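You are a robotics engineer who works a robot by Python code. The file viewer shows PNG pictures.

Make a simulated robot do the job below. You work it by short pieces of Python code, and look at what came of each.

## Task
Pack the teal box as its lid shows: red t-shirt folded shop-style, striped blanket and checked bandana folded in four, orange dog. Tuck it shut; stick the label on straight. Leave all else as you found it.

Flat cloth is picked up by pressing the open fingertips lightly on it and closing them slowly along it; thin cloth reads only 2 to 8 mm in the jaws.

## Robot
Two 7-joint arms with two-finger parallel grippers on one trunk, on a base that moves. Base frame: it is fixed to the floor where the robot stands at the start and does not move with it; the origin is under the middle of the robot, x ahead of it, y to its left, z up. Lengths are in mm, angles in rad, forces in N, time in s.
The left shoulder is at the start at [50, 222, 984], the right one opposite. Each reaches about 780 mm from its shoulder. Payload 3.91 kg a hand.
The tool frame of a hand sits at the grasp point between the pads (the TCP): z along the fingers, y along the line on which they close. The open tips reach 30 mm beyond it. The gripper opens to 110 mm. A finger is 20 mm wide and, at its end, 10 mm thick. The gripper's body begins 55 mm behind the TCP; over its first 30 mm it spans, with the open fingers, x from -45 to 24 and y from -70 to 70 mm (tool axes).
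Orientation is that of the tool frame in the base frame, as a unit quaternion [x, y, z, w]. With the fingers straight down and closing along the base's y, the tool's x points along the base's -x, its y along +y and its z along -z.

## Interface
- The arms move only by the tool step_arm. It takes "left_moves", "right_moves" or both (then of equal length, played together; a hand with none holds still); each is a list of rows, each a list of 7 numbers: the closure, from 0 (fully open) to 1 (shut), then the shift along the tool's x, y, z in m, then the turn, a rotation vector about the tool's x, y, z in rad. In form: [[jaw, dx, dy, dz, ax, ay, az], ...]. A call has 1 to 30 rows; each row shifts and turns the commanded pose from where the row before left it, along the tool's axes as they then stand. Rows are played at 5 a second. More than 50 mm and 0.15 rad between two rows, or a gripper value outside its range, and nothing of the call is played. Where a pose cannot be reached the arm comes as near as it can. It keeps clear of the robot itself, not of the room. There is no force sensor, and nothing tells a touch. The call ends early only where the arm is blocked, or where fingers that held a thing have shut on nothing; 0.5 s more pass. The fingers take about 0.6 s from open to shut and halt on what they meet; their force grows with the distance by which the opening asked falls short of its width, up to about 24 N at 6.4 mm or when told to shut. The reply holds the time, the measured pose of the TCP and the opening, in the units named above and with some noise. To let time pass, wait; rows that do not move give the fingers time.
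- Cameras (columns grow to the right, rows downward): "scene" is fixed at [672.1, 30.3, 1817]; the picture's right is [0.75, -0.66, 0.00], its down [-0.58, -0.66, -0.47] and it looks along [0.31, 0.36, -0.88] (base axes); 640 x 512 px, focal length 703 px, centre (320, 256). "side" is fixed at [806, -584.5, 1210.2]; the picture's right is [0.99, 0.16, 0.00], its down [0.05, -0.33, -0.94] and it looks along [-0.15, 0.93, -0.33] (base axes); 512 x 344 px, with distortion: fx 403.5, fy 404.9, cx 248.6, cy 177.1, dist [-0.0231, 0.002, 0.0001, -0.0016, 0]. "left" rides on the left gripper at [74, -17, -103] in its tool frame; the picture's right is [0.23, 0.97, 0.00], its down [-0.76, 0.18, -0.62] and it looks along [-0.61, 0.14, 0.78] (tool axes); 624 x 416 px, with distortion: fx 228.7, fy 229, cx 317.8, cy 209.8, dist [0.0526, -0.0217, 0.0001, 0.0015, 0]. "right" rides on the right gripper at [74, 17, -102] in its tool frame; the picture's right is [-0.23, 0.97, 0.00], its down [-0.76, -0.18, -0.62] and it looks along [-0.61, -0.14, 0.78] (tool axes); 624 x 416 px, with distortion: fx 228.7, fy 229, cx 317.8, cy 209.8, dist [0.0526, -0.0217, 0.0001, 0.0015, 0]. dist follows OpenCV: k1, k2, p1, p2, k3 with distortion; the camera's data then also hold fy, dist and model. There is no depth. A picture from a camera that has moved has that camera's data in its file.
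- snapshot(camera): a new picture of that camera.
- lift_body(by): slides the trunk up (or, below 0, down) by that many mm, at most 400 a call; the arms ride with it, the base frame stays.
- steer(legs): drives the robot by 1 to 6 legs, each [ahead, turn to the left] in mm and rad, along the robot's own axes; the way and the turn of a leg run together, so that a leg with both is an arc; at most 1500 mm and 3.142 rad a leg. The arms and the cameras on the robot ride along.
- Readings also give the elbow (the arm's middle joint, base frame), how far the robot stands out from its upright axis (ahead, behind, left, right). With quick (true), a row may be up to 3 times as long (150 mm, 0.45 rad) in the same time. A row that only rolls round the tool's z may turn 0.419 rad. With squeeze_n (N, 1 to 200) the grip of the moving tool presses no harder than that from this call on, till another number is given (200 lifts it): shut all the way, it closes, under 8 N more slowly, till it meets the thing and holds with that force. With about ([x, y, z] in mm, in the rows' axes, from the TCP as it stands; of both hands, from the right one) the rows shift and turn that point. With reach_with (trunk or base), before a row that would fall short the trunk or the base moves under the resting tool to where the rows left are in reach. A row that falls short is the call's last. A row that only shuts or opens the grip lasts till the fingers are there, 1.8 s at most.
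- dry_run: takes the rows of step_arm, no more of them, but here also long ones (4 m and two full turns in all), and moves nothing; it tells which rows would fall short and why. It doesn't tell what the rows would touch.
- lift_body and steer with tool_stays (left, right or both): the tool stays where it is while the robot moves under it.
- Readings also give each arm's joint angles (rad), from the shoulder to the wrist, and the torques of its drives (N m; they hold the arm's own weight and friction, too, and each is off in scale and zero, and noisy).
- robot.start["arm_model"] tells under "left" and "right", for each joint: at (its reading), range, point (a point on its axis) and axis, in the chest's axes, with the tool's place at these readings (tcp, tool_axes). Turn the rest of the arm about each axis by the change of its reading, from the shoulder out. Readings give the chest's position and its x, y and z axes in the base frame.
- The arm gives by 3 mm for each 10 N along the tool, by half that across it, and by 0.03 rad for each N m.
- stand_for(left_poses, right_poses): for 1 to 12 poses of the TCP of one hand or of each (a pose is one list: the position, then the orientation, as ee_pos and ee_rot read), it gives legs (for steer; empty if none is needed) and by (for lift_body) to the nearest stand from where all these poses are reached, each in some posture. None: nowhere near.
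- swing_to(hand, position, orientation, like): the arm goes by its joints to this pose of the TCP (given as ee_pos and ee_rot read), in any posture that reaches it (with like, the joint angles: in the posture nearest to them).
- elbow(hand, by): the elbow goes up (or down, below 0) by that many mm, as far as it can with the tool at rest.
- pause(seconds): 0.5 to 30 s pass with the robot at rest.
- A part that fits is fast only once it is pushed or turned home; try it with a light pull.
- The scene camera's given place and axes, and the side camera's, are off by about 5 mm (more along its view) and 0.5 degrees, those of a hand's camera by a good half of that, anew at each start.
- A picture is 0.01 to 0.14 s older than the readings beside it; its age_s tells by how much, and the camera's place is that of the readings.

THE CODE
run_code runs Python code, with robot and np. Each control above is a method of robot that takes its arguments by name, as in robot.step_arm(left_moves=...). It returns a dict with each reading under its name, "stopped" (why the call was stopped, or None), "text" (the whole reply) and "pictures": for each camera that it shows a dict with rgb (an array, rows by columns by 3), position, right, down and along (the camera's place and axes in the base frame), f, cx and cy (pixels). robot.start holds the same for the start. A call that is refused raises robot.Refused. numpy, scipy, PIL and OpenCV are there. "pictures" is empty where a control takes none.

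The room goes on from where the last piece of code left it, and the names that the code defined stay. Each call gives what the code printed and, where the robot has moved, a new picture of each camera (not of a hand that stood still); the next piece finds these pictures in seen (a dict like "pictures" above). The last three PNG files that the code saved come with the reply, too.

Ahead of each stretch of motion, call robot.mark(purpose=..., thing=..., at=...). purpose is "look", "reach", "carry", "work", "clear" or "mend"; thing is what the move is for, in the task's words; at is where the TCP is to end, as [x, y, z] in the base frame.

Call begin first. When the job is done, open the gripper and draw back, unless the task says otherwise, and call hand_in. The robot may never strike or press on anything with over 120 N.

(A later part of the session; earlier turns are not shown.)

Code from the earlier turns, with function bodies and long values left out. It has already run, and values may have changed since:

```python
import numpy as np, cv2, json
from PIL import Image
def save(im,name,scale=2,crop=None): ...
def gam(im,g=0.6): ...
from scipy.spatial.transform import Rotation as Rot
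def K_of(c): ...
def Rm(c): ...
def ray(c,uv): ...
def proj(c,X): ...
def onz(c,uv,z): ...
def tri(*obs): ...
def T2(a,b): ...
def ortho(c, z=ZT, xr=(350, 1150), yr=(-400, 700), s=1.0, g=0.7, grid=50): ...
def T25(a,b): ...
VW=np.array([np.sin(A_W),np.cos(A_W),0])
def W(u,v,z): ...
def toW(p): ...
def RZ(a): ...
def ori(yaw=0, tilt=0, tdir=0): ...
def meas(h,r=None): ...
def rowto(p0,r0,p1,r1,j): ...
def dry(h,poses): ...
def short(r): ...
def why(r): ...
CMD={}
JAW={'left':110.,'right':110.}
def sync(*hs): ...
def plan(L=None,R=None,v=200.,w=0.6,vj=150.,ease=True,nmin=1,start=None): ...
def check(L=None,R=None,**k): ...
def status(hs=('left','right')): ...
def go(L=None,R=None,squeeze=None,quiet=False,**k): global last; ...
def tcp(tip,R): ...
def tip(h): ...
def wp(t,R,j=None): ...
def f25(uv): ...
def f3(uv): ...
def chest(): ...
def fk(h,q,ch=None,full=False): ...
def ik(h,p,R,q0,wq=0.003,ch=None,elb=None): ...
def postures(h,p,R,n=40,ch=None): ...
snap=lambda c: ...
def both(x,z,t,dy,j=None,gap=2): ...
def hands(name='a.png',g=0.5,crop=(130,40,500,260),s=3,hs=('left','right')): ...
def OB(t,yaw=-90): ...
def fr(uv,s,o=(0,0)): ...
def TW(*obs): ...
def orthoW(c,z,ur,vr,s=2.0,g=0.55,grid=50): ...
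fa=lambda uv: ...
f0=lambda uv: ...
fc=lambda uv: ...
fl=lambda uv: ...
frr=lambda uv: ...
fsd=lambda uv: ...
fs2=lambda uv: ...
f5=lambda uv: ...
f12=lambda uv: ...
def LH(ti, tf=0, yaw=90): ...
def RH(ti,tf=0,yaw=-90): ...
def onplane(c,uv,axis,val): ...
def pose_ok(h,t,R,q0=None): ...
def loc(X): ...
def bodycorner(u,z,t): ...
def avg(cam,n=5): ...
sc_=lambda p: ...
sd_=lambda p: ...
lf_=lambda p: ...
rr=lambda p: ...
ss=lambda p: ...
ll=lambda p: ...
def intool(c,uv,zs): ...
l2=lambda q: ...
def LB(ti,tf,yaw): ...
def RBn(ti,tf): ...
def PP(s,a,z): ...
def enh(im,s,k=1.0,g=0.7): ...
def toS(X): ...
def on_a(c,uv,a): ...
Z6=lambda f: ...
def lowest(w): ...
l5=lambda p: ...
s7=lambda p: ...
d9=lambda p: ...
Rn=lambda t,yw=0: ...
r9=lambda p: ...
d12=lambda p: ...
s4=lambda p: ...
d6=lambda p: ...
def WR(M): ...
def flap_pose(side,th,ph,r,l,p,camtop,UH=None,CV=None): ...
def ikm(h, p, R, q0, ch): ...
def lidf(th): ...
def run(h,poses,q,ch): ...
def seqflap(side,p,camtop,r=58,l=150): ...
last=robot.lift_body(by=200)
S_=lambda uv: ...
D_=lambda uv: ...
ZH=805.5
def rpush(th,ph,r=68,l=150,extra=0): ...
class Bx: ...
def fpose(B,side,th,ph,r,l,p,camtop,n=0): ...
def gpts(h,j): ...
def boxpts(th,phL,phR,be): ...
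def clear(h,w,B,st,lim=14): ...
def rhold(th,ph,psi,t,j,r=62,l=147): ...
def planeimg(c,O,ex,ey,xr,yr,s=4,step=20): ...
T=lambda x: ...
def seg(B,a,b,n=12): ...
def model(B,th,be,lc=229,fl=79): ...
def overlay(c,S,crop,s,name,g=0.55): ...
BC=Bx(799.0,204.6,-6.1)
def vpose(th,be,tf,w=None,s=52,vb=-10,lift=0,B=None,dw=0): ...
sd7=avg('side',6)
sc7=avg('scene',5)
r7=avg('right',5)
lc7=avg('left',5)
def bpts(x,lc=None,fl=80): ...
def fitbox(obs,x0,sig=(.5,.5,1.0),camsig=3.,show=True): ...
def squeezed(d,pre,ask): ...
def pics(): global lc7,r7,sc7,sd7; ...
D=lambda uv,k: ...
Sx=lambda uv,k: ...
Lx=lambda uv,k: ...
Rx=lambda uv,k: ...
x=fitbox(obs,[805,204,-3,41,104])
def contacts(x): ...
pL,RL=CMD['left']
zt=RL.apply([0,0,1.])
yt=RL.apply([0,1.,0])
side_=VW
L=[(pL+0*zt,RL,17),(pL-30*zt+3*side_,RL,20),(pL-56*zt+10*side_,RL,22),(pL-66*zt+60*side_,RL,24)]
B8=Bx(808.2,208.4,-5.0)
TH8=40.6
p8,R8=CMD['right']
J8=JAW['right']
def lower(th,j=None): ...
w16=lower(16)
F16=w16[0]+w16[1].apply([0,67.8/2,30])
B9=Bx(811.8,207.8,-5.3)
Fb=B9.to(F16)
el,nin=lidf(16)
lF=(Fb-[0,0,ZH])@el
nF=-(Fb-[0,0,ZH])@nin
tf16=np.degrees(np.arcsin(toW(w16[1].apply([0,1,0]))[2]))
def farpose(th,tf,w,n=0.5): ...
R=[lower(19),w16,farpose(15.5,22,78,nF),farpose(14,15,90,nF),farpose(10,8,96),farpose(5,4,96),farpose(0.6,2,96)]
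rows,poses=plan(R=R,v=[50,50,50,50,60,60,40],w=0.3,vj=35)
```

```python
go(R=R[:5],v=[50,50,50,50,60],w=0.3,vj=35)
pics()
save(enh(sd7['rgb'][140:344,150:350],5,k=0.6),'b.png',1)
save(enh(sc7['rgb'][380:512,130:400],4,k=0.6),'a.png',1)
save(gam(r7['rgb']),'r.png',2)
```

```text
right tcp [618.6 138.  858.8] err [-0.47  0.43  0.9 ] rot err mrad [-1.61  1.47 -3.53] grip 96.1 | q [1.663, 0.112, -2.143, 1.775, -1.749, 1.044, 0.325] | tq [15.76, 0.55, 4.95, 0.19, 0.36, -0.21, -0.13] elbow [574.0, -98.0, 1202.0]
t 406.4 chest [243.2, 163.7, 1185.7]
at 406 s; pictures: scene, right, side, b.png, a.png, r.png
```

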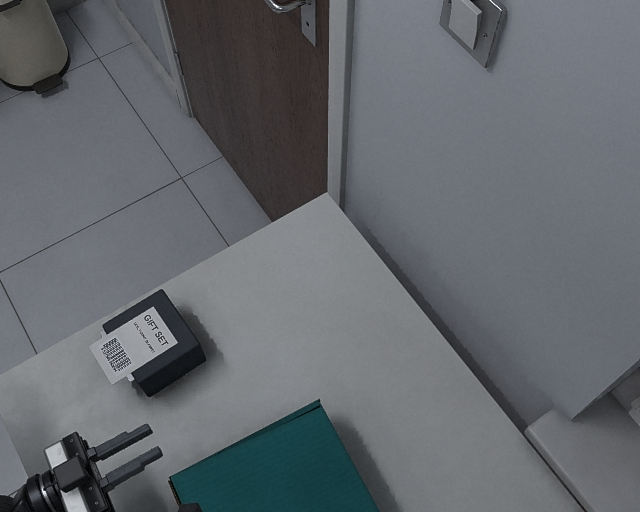

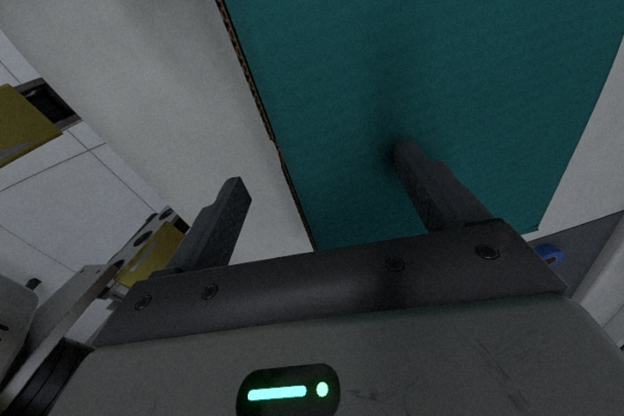

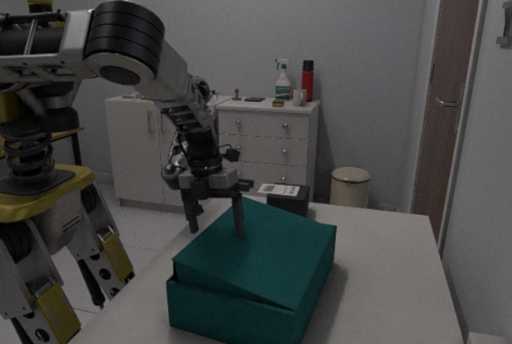

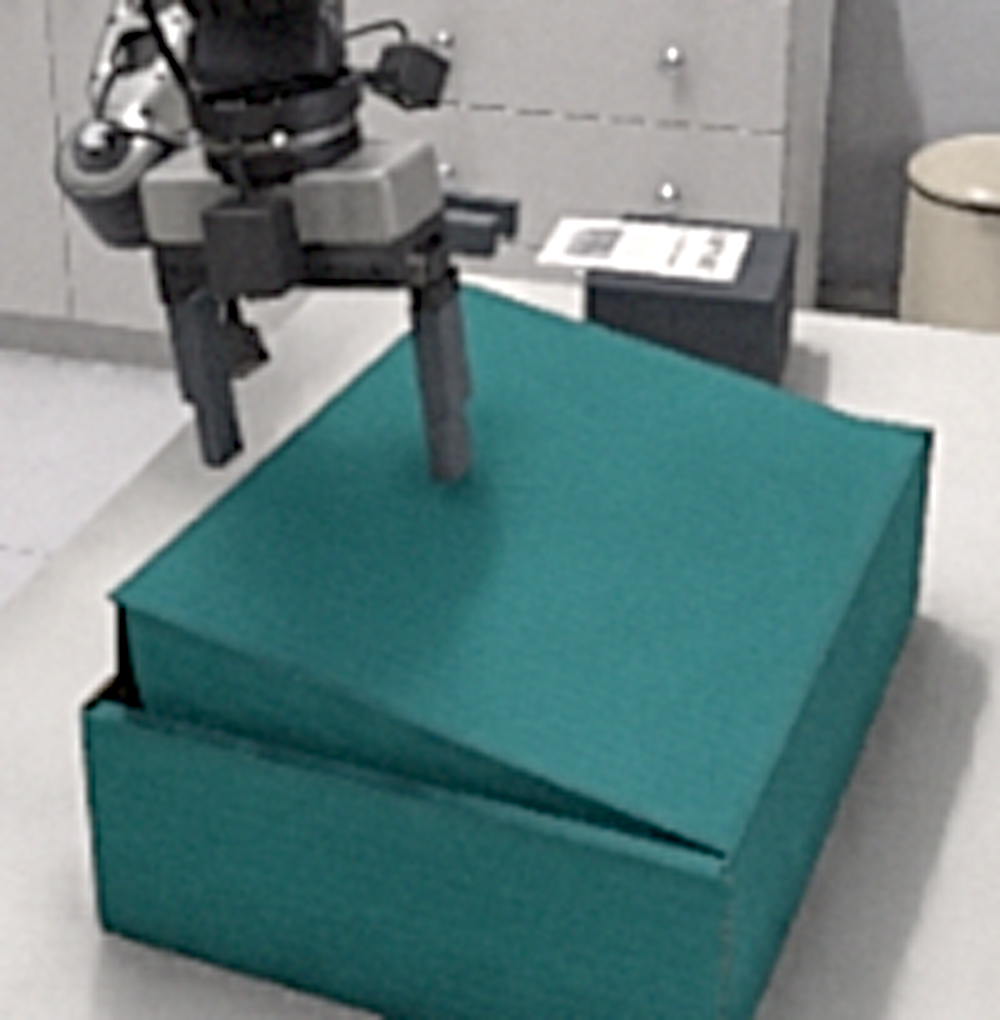

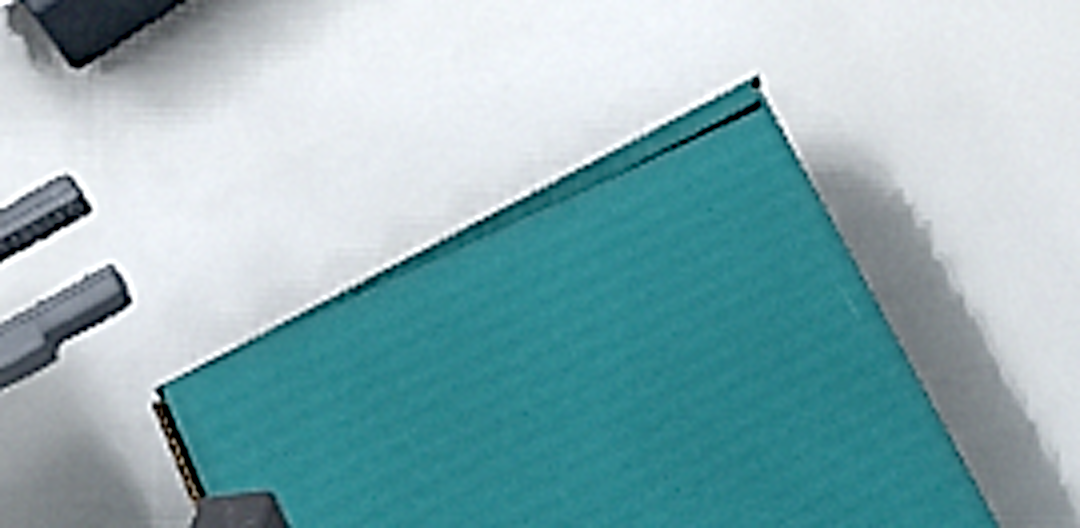

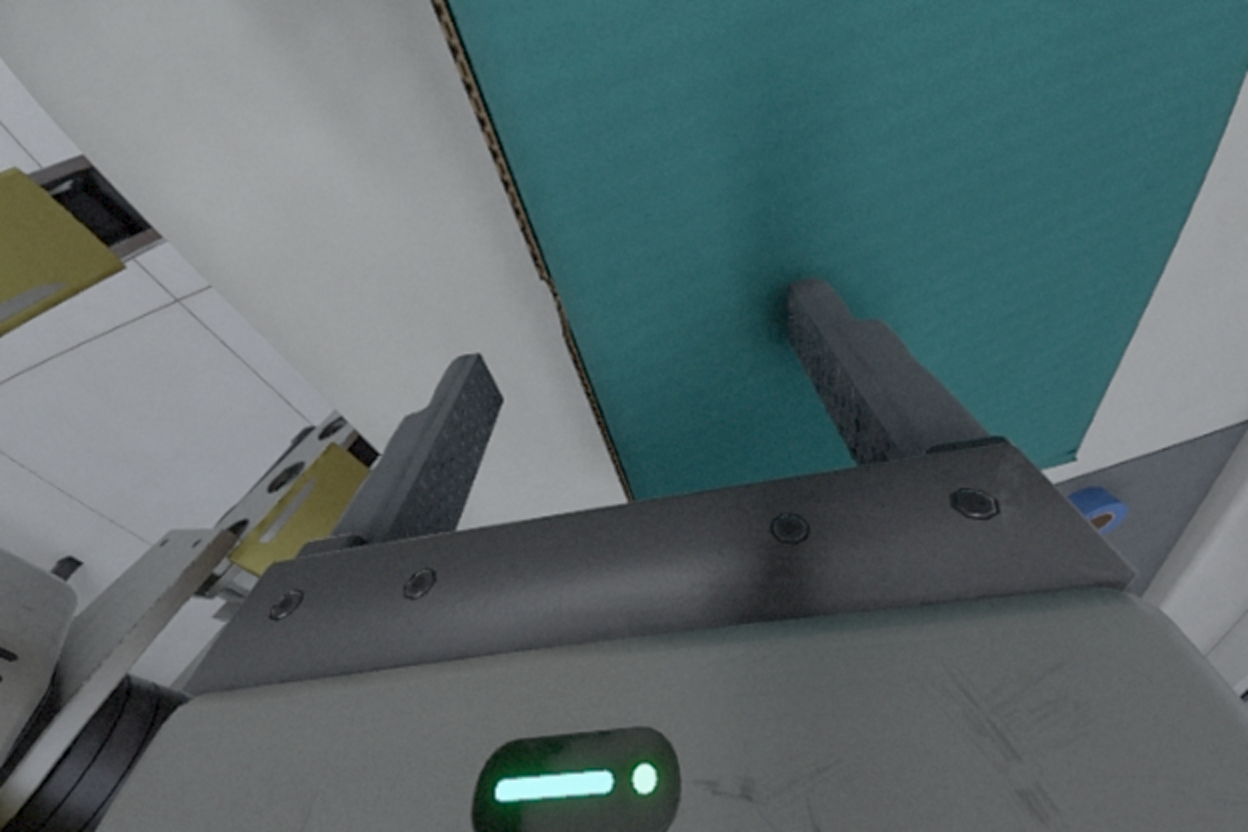

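```python
go(R=[farpose(5,4,96),farpose(0,2,96,0)],v=[50,35],w=0.3)
pics()
print(B9.to(meas('right')[0]+meas('right')[1].apply([0,48,30])))
save(enh(sd7['rgb'][140:344,150:350],5,k=0.6),'b.png',1)
save(enh(sc7['rgb'][380:512,130:400],4,k=0.6),'a.png',1)
save(gam(lc7['rgb']),'c.png',2)
```

```text
right tcp [618.  138.  834.2] err [-1.14  0.48  0.39] rot err mrad [-2.13 -4.72  0.07] grip 95.9 | q [1.595, 0.115, -2.152, 1.677, -1.658, 1.0, 0.192] | tq [17.28, -0.16, 4.76, 0.24, 0.01, -0.11, 0.01] elbow [574.0, -99.0, 1182.0]
t 407.7 chest [243.0, 163.7, 1185.9]
[-167.4   -12.21  806.14]
at 408 s; pictures: scene, right, side, b.png, a.png, c.png
```

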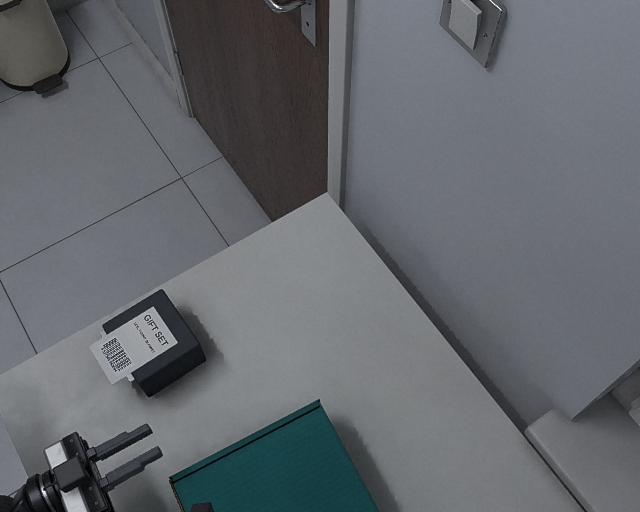

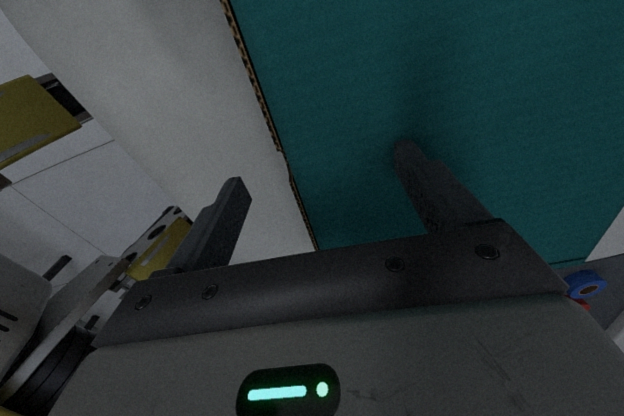

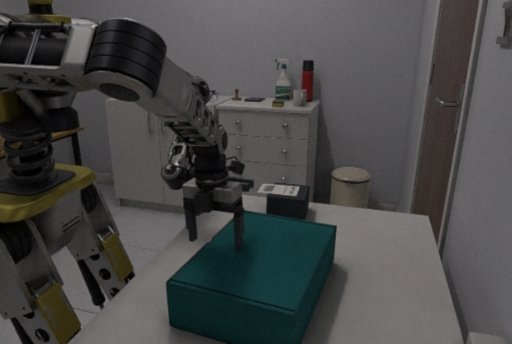

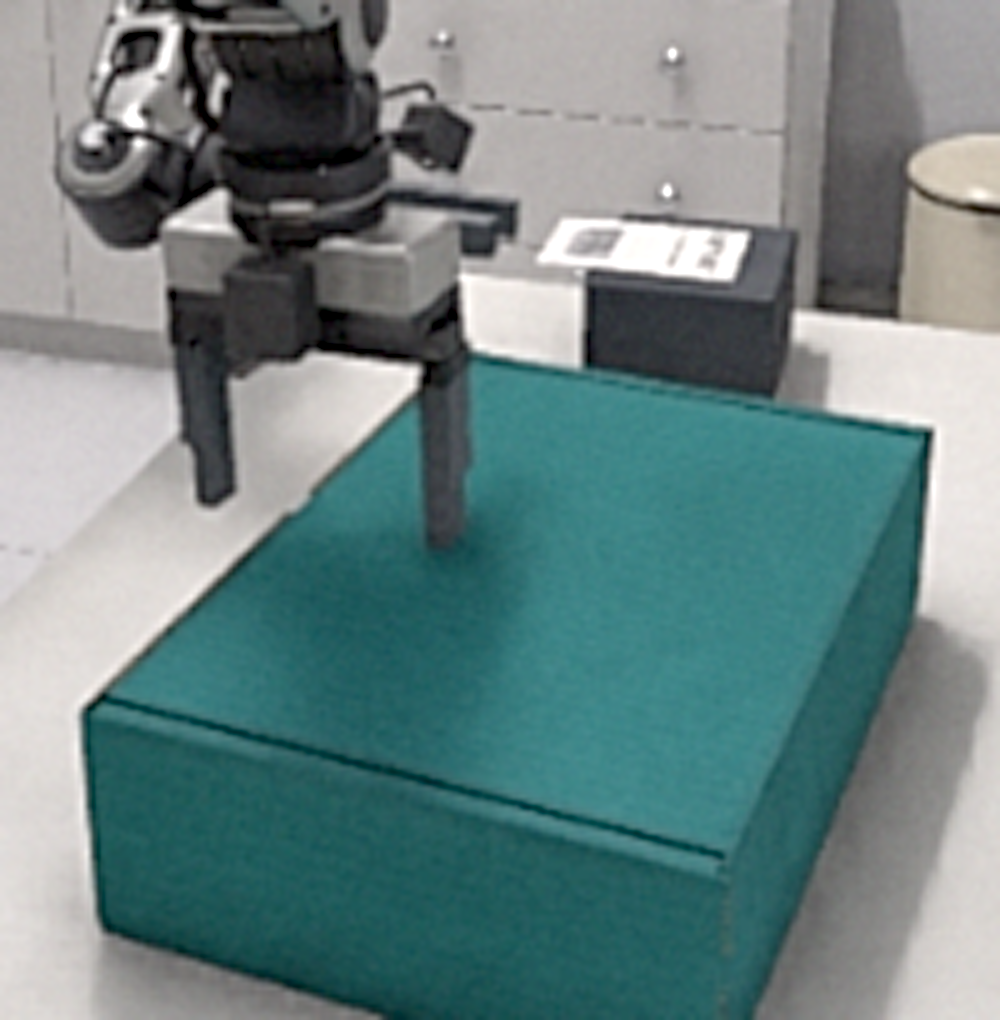

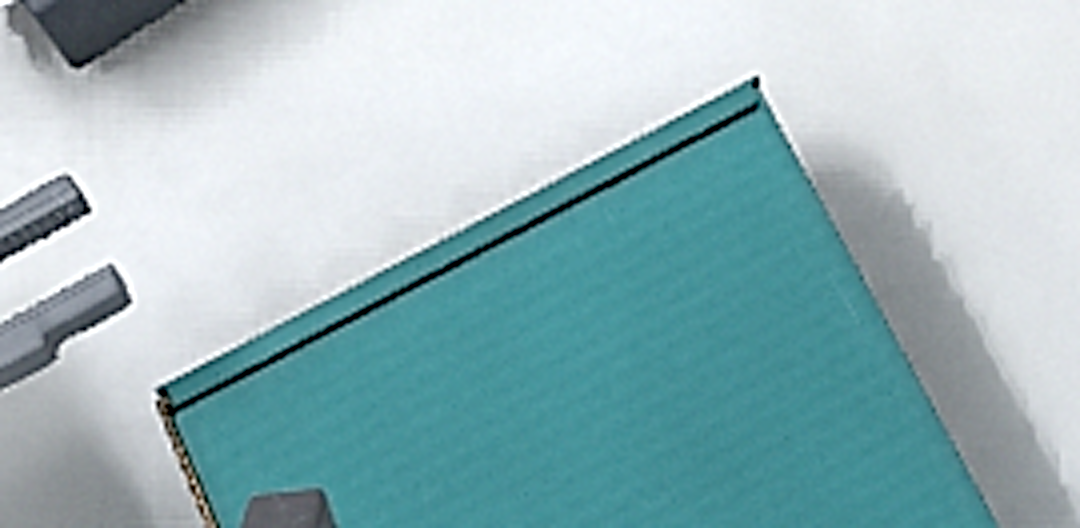

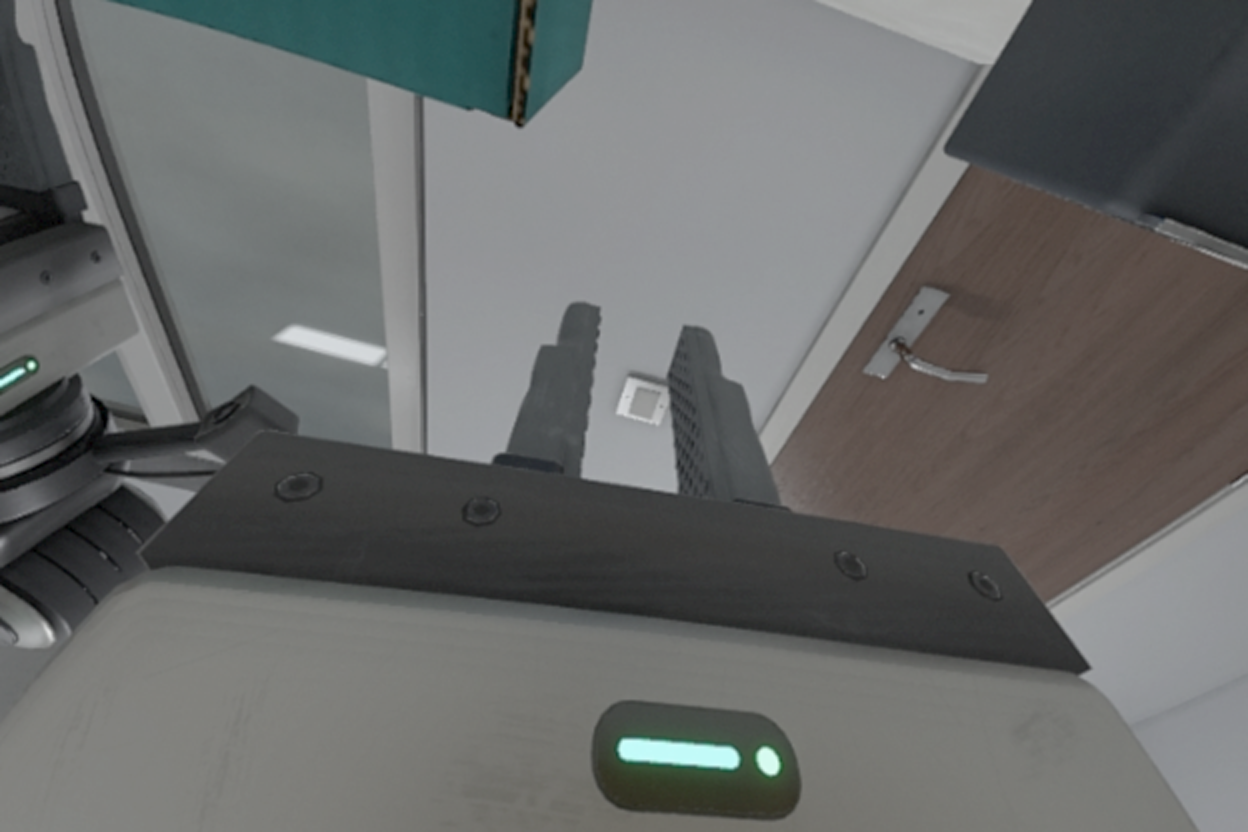

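```python
im=orthoW(sc7,782,(560,760),(520,700),s=5,grid=20); Image.fromarray(im).save('a.png')
save(enh(sd7['rgb'][175:225,250:320],14,k=0.5),'b.png',1)
save(enh(lc7['rgb'][40:160,460:624],7,k=0.5),'c.png',1)
def HL(t,yaw=0,cam=1):
    """left hand pointing along +u (turned by yaw), tips down by t, closing about vertical; cam=+1: camera on the +v side"""
    t=np.radians(t); z=np.array([np.cos(t),0,-np.sin(t)]); x=np.array([0,cam,0.])
    return Rot.from_euler('z',yaw,degrees=True)*WR(np.array([x,np.cross(z,x),z]).T)
cp,cR=chest(); ch=(cp,cR); qL=np.array(last['left_joint angles'])
for cam in (1,-1):
    sq=[(W(545,611,792),HL(10,1.8,cam)),(W(606,611,782),HL(10,1.8,cam)),(W(600,611,830),HL(15,1.8,cam)),(W(630,420,870),HL(20,-2,cam)),(W(660,220,845),HL(25,-5.3,cam)),(W(660,220,845),HL(35,-5.3,cam))]
    ms,e,qs=run('left',sq,qL,ch); print(cam,e,ms,qs[0],qs[-2])
```

```text
1 0.0 [(0.48, 3), (0.56, 3), (0.58, 3), (0.28, 4), (0.59, 4), (0.56, 4)] [ 0.66  1.28 -2.09  1.74 -1.33 -1.31  1.14] [ 0.62  0.39 -1.52  1.92 -0.49 -1.38 -0.08]
-1 0.0 [(0.46, 1), (0.55, 7), (0.5, 7), (0.28, 4), (0.41, 2), (0.43, 2)] [-0.69  0.33  0.33  1.74 -0.46  0.37  2.45] [-0.13  0.01 -0.71  1.92 -0.74 -0.85  2.29]
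at 408 s; pictures: a.png, b.png, c.png
```

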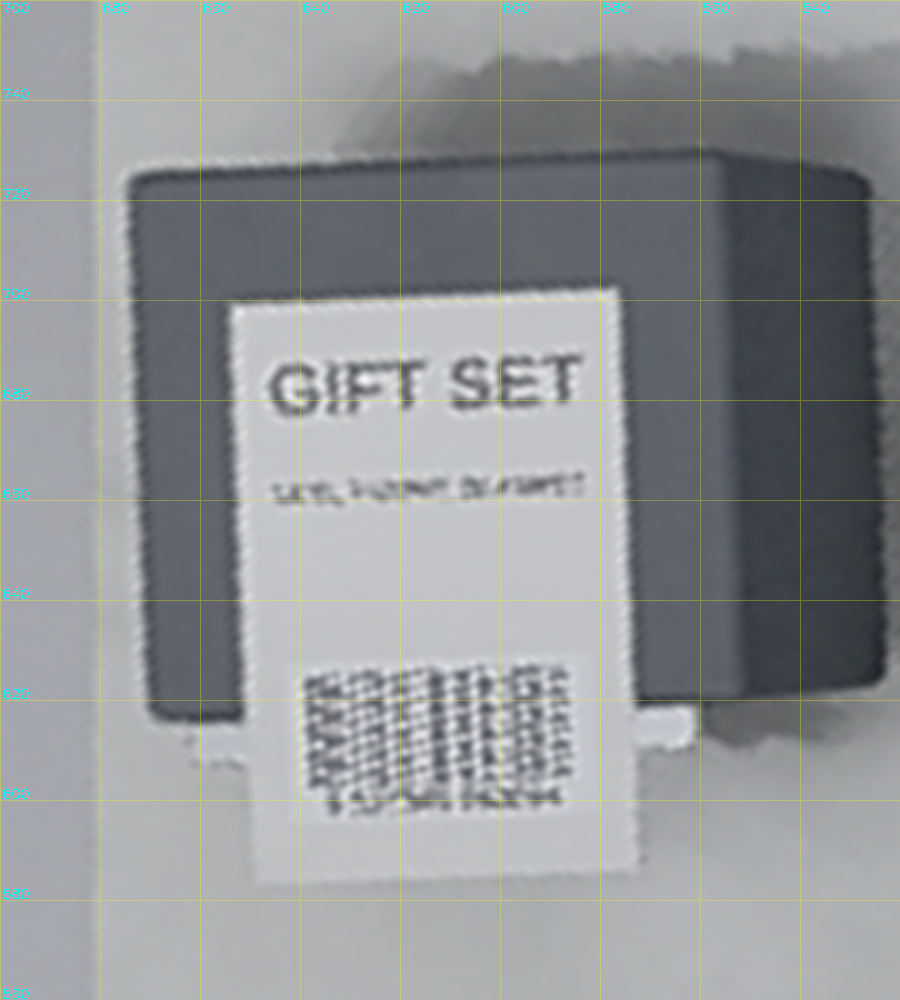

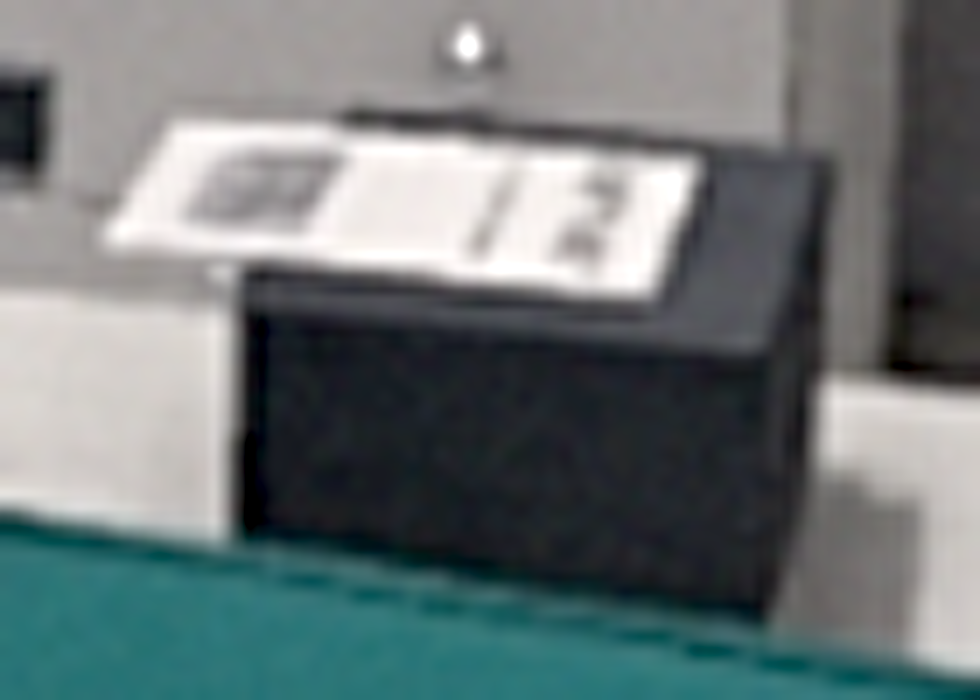

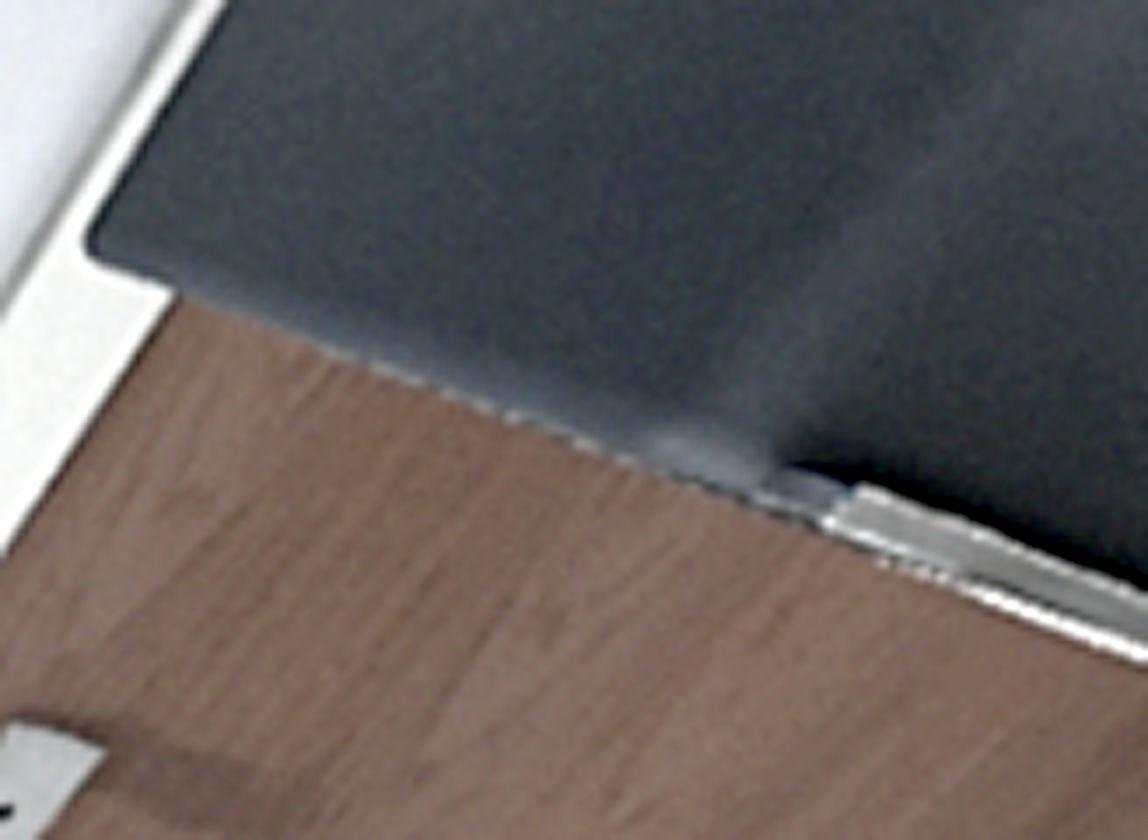

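```python
go(R=[farpose(-1.2,2,96,0)],v=20)
print(B9.to(meas('right')[0]+meas('right')[1].apply([0,48,30])))
sdA=avg('side',4)
RG=HL(6,2.2,1); RL=CMD['left'][1]
mid=lambda f: RL*Rot.from_rotvec((RL.inv()*RG).as_rotvec()*f)
G=W(603.5,611,782); zg=RG.apply([0,0,1.])
L=[wp(W(590,465,855),mid(0.2),24),wp(W(568,530,845),mid(0.58),24),wp(W(556,592,812),mid(0.92),24),wp(G-42*zg,RG,24)]
RV=B9.turn(RH(0,0))
R=[farpose(7,2,92),wp(B9.P([-180,-8,862]),RV,62),wp(B9.P([-120,-3,895]),RV,24),wp(B9.P([-75,0,900]),RV,0)]
rows,poses=plan(L,R,v=200,w=0.8)
print([lowest(w_)[0][2] for w_ in poses['left']])
robot.mark(purpose='reach',thing="label",at=list(map(float,tcp(G,RG))))
if check(L=L,R=R,v=200,w=0.8): go(L=L,R=R,v=200,w=0.8)
pics()
save(np.hstack([enh(sdA['rgb'][200:344,150:350],3,k=0.6),enh(sd7['rgb'][200:344,150:350],3,k=0.6)]),'b.png',1)
save(gam(r7['rgb']),'r.png',2)
save(gam(lc7['rgb']),'c.png',2)
```

```text
right tcp [618.  138.  830.7] err [-1.17  0.49  0.38] rot err mrad [-3.7  -5.96  0.05] grip 95.9 | q [1.587, 0.112, -2.157, 1.672, -1.665, 0.997, 0.194] | tq [16.84, -0.19, 4.71, 0.12, 0.04, -0.13, -0.03] elbow [574.0, -98.0, 1180.0]
t 408.6 chest [243.0, 163.7, 1185.9]
[-167.35  -12.24  802.72]
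[np.float64(763.0), np.float64(761.0), np.float64(761.0), np.float64(761.0), np.float64(763.0), np.float64(765.0), np.float64(769.0), np.float64(773.0), np.float64(770.0), np.float64(760.0), np.float64(750.0), np.float64(735.0), np.float64(726.0)]
dry 13 rows: every row is in reach
left tcp [606.1 534.7 790.2] err [ 0.33 -0.07  0.67] rot err mrad [ 0.06 -1.56 -2.57] grip 24.6 | q [0.716, 1.192, -2.159, 1.656, -1.304, -1.4, 1.171] | tq [5.46, 5.19, 2.63, 1.45, -0.33, -0.78, -0.08] elbow [400.0, 647.0, 1082.0]
right tcp [758.2 117.6 929.5] err [-0.42 -0.52 -0.5 ] rot err mrad [-0.62  7.18  0.5 ] grip 0.0 | q [1.644, 0.091, -1.944, 1.119, -1.33, 1.281, -0.438] | tq [22.52, 0.61, 5.56, -0.84, -0.01, -0.15, -0.02] elbow [575.0, -90.0, 1199.0]
t 411.9 chest [243.3, 163.7, 1183.9]
at 412 s; pictures: scene, right, left, side, b.png, r.png, c.png
```

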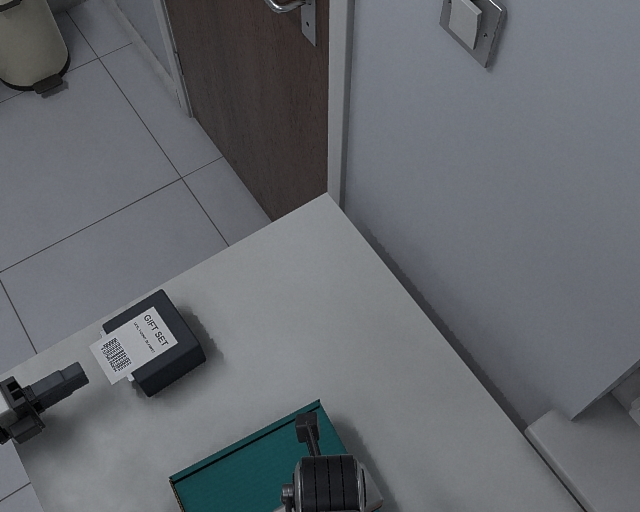

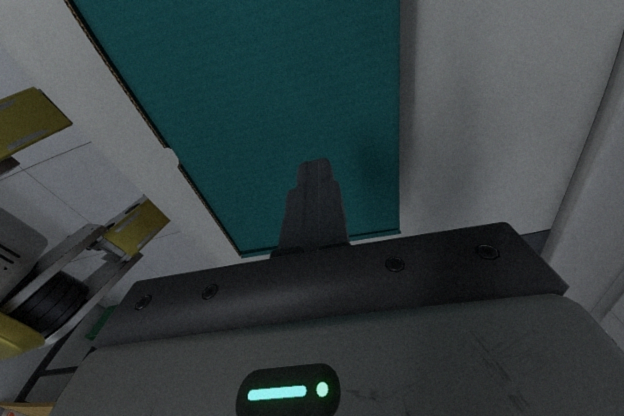

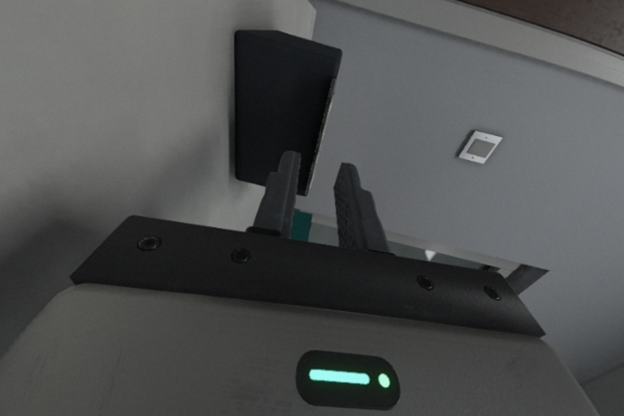

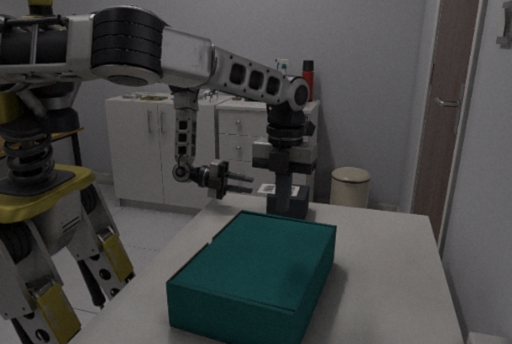

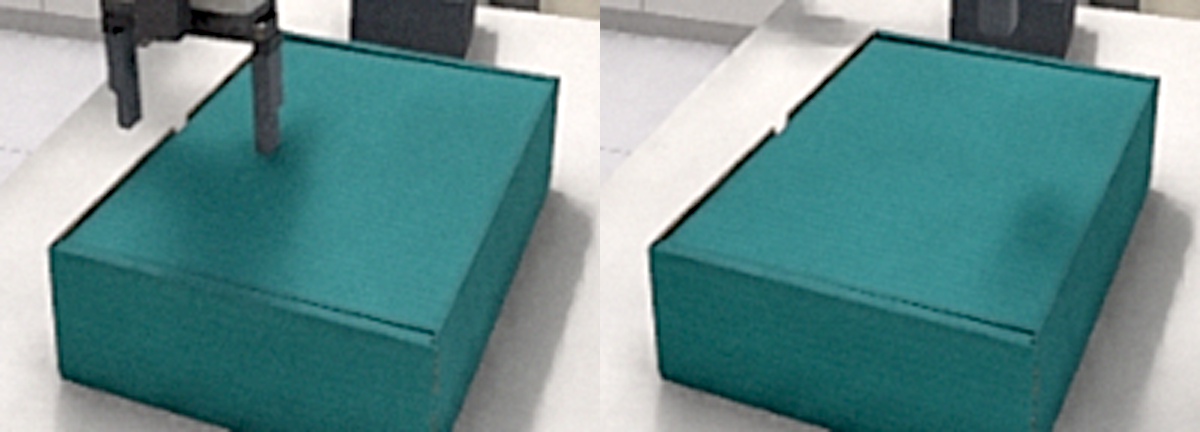

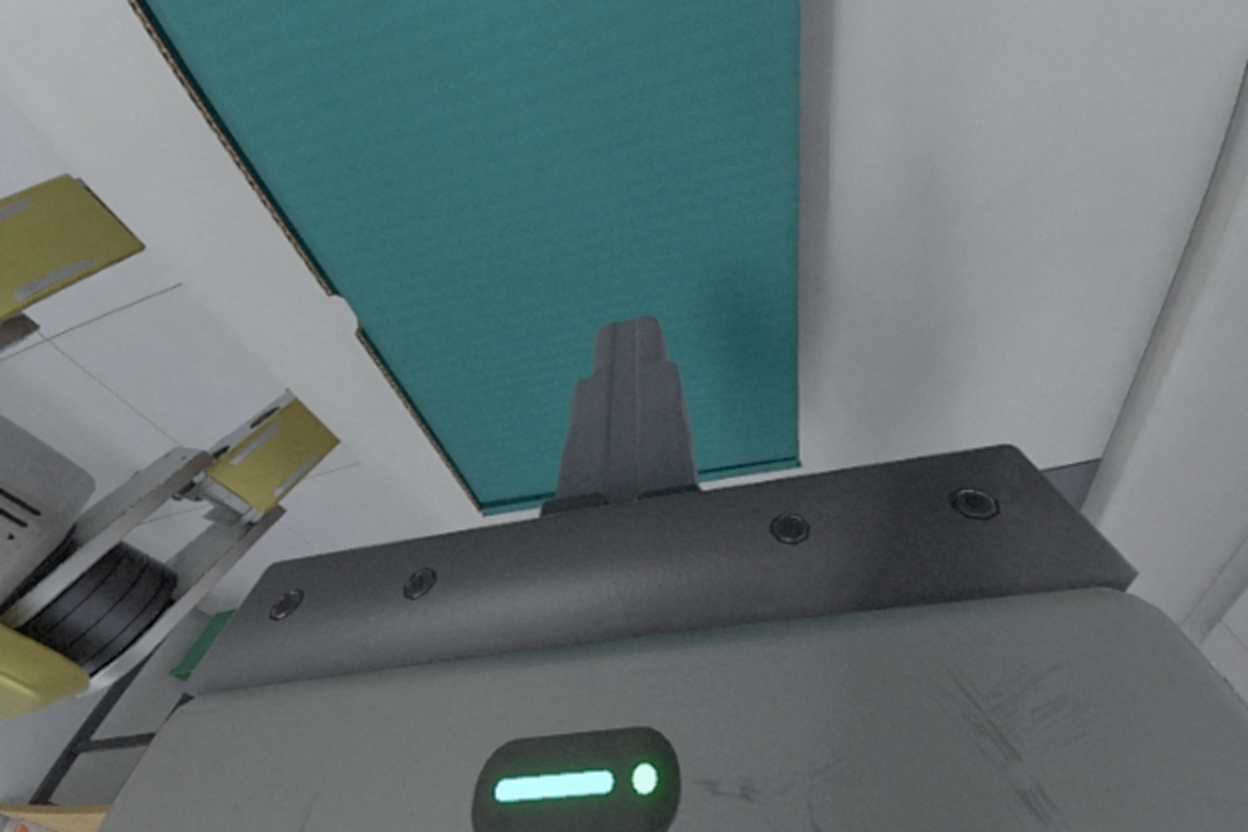

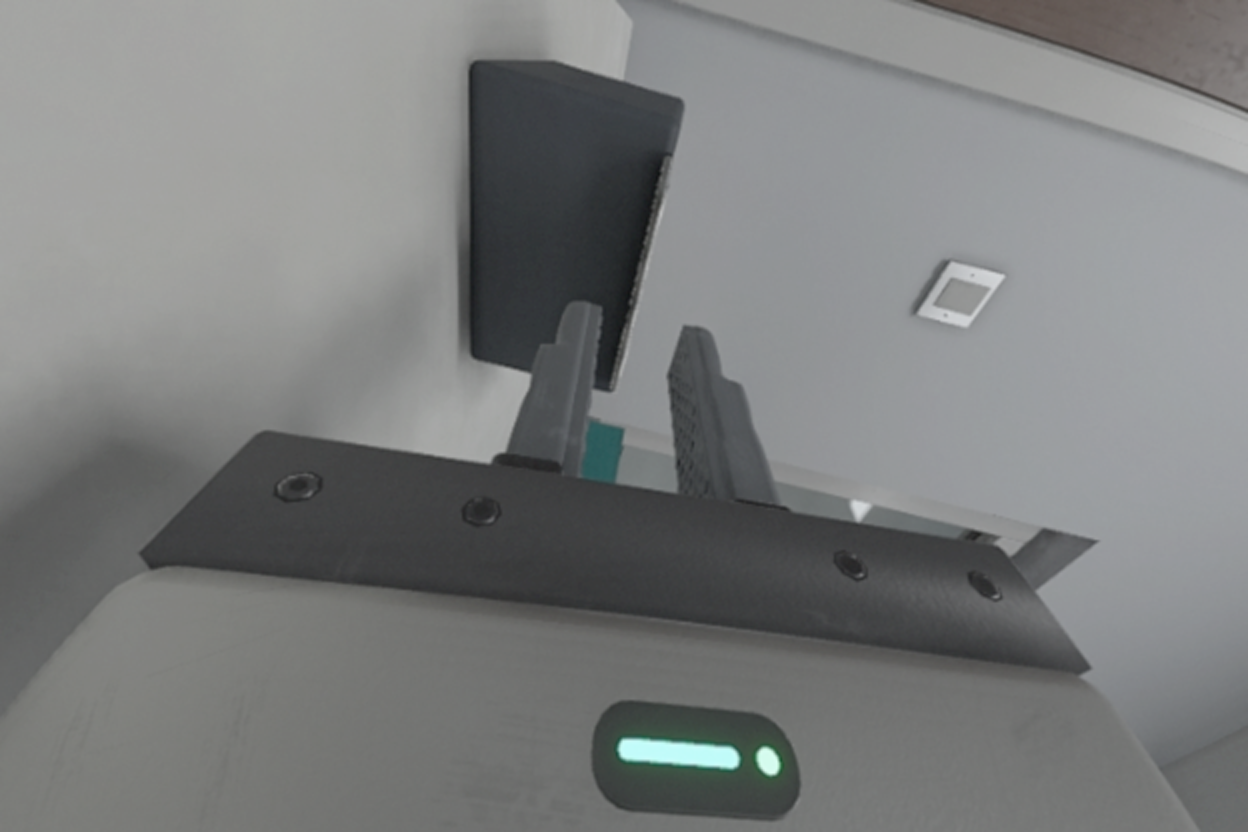

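```python
lc8=avg('left',8); print('cam',toW(lc8['position']))
x0,y0,s_=285,60,7
im=enh(lc8['rgb'][y0:210,x0:365],s_,k=0.4).copy(); im2=im.copy()
for z,col in ((782,(255,60,60)),):
    P=np.array([W(*(np.array(a)+(np.array(b)-np.array(a))*t),z) for a,b in (((583,648.5),(585.7,572)),((583,648.5),(699,654))) for t in np.linspace(0,1,7)])
    for uv in ((proj(lc8,P)-[x0,y0]+.5)*s_-.5).round().astype(int): cv2.circle(im2,tuple(map(int,uv)),2,col,-1)
Image.fromarray(np.hstack([im,im2])).save('c.png')
for uv in [(669,185),(618,375)]: print(onplane(lc8,fr(uv,2),0,584.4))
for uv in [(683,103),(613,388),(473,66),(472,353)]: print('block',onplane(lc8,fr(uv,2),0,618))
```

```text
cam [426.84 678.65 783.6 ]
[584.4 655.4 784.7]
[584.4 586.  783.6]
block [618.  675.  782.8]
block [618.  558.4 782.8]
block [618.  667.9 711.5]
block [618.  557.9 713.2]
at 412 s; pictures: c.png
```

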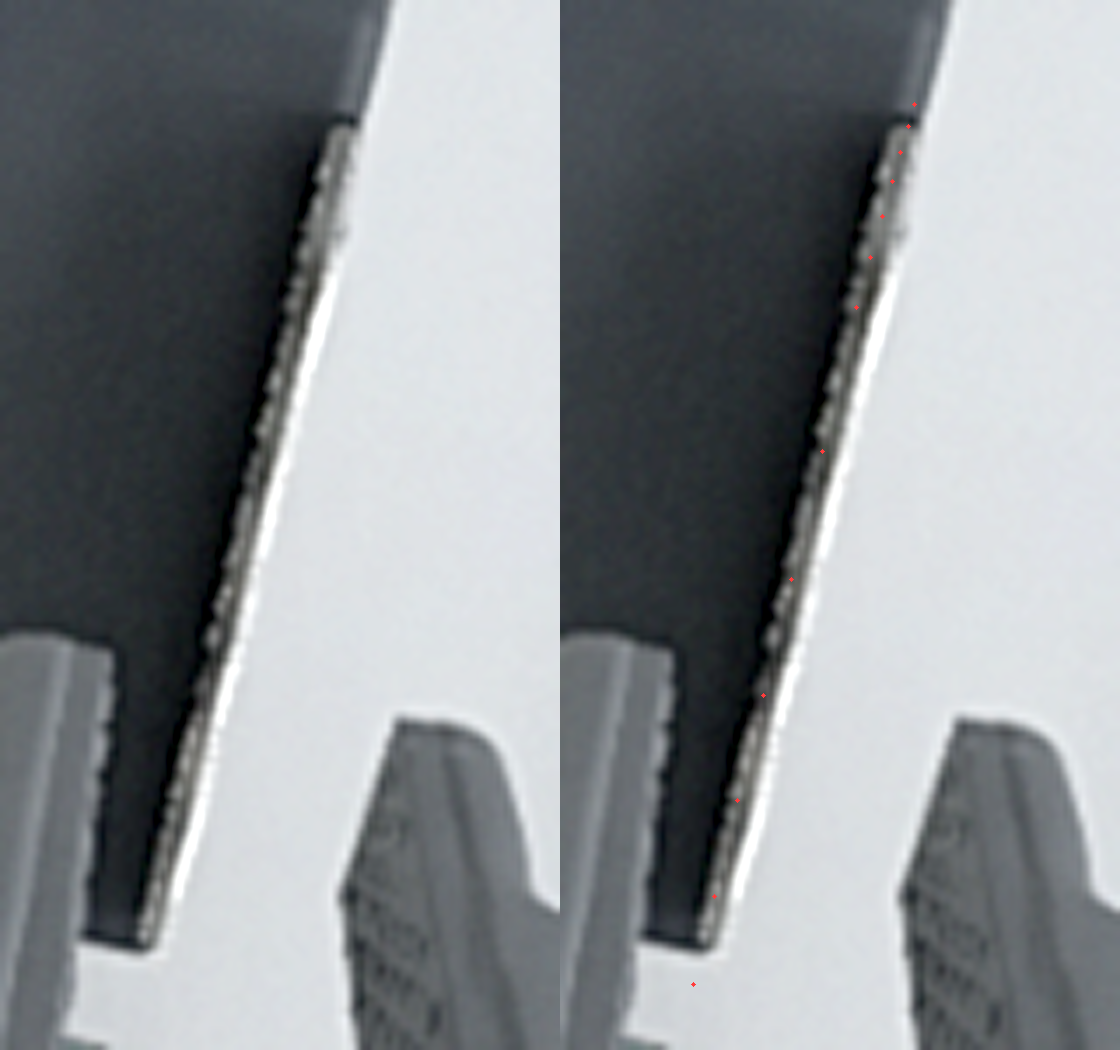

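```python
p,R_=meas('left'); j=last['left_grip_width']
edges=[np.array([p+R_.apply([x,s*(j/2+t),30]) for x in (-10,0,10)]) for s in (1,-1) for t in (0,10)]
lab=[np.array([W(*(np.array(a)+(np.array(b)-np.array(a))*t),783.5) for t in np.linspace(0,1,5)]) for a,b in (((583,648.5),(585.7,572)),((702,576),(699,654)))]
overlay(sc7,edges+lab,(40,290,200,410),7,'a.png'); overlay(sd7,edges+lab,(215,160,315,215),11,'b.png')
overlay(lc8,edges,(240,120,400,250),7,'c.png')
```

```text
at 412 s; pictures: a.png, b.png, c.png
```

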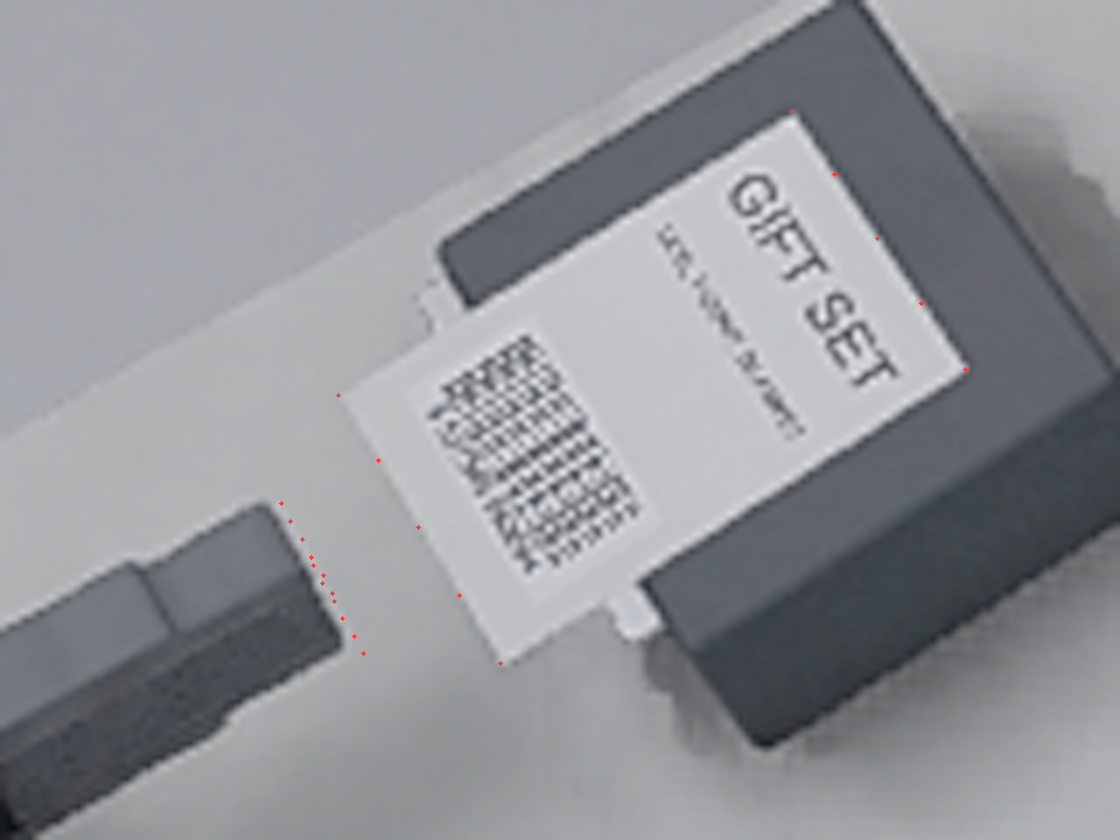

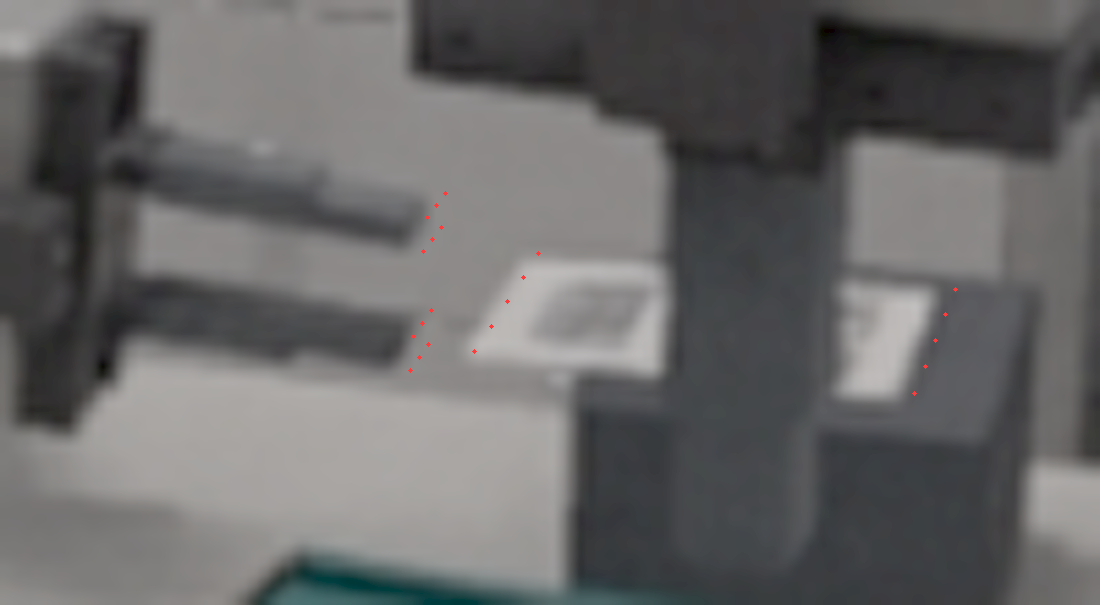

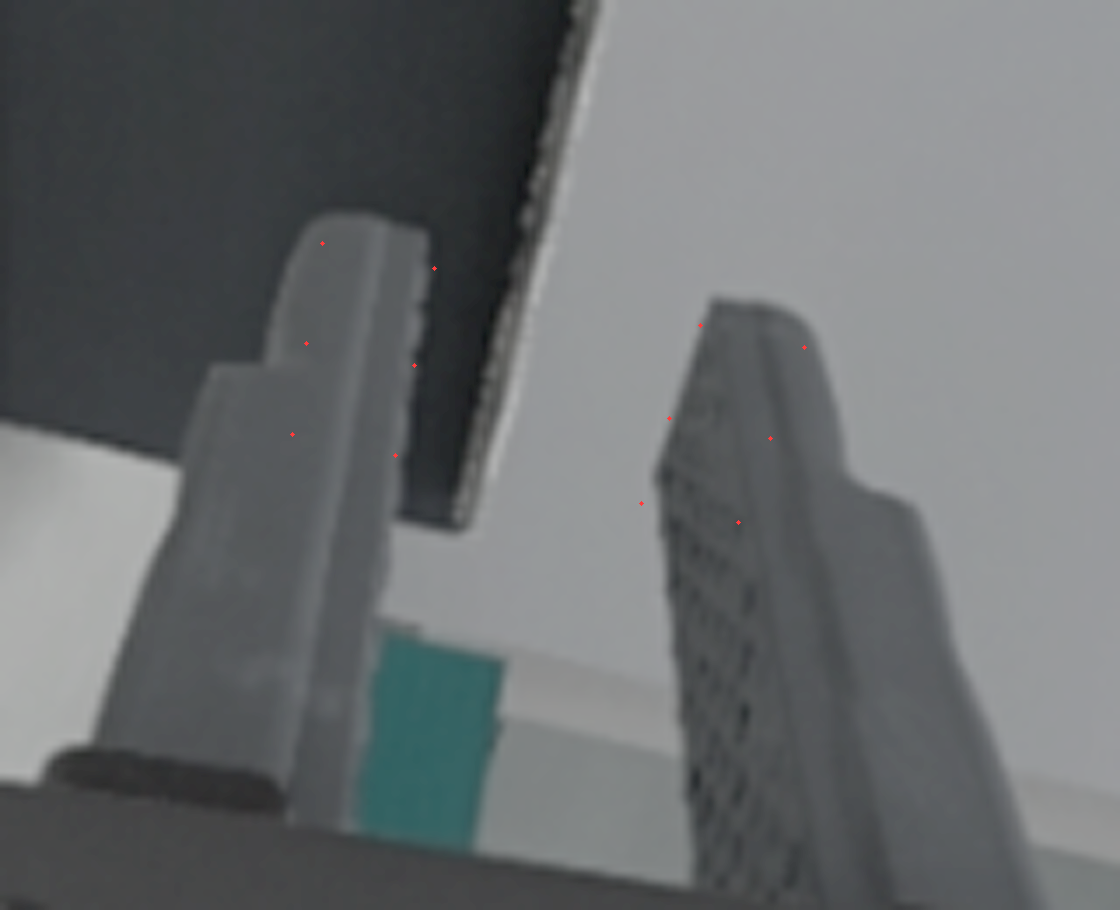

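```python
G=W(605.5,611,783.3)
go(L=[wp(G-15*zg,RG,22),wp(G,RG,16)],v=80,quiet=True)
go(L=[(None,None,0)]); lc9=avg('left',2); sd9=avg('side',2)
robot.mark(purpose='carry',thing="label",at=list(map(float,tcp(B9.P([-153,0,829]),HL(12,-5.3,1)))))
go(L=[wp(G+W(-3,0,8),HL(8,2.2,1),0),wp(G+W(-12,0,32),HL(11,2.2,1),0)],v=45)
pics()
save(np.vstack([gam(lc9['rgb'][:280]),gam(lc7['rgb'][:280])]),'c.png',2)
save(np.vstack([enh(sd9['rgb'][150:215,205:325],8,k=.5),enh(sd7['rgb'][150:215,205:325],8,k=.5)]),'b.png',1)
save(enh(sc7['rgb'][280:420,30:220],6,k=.5),'a.png',1)
```

```text
left tcp [649.8 531.  789.5] err [0.44 0.27 3.06] rot err mrad [ -2.25 -17.54   5.56] grip 0.3 | q [0.756, 1.141, -2.101, 1.581, -1.258, -1.316, 1.183] | tq [3.71, 3.97, 2.11, 0.36, 0.08, -0.1, -0.07] elbow [414.0, 639.0, 1076.0]
t 414.0 chest [242.9, 163.5, 1184.0]
left tcp [637.7 531.8 821.2] err [-0.14 -0.44  0.18] rot err mrad [ 1.07 -5.64  0.06] grip 0.3 | q [0.833, 1.316, -2.098, 1.805, -1.246, -1.162, 1.08] | tq [5.37, 4.7, 3.93, 1.24, -0.36, -0.76, -0.08] elbow [388.0, 661.0, 1115.0]
t 415.6 chest [243.2, 163.7, 1183.9]
at 416 s; pictures: scene, left, side, c.png, b.png, a.png
```

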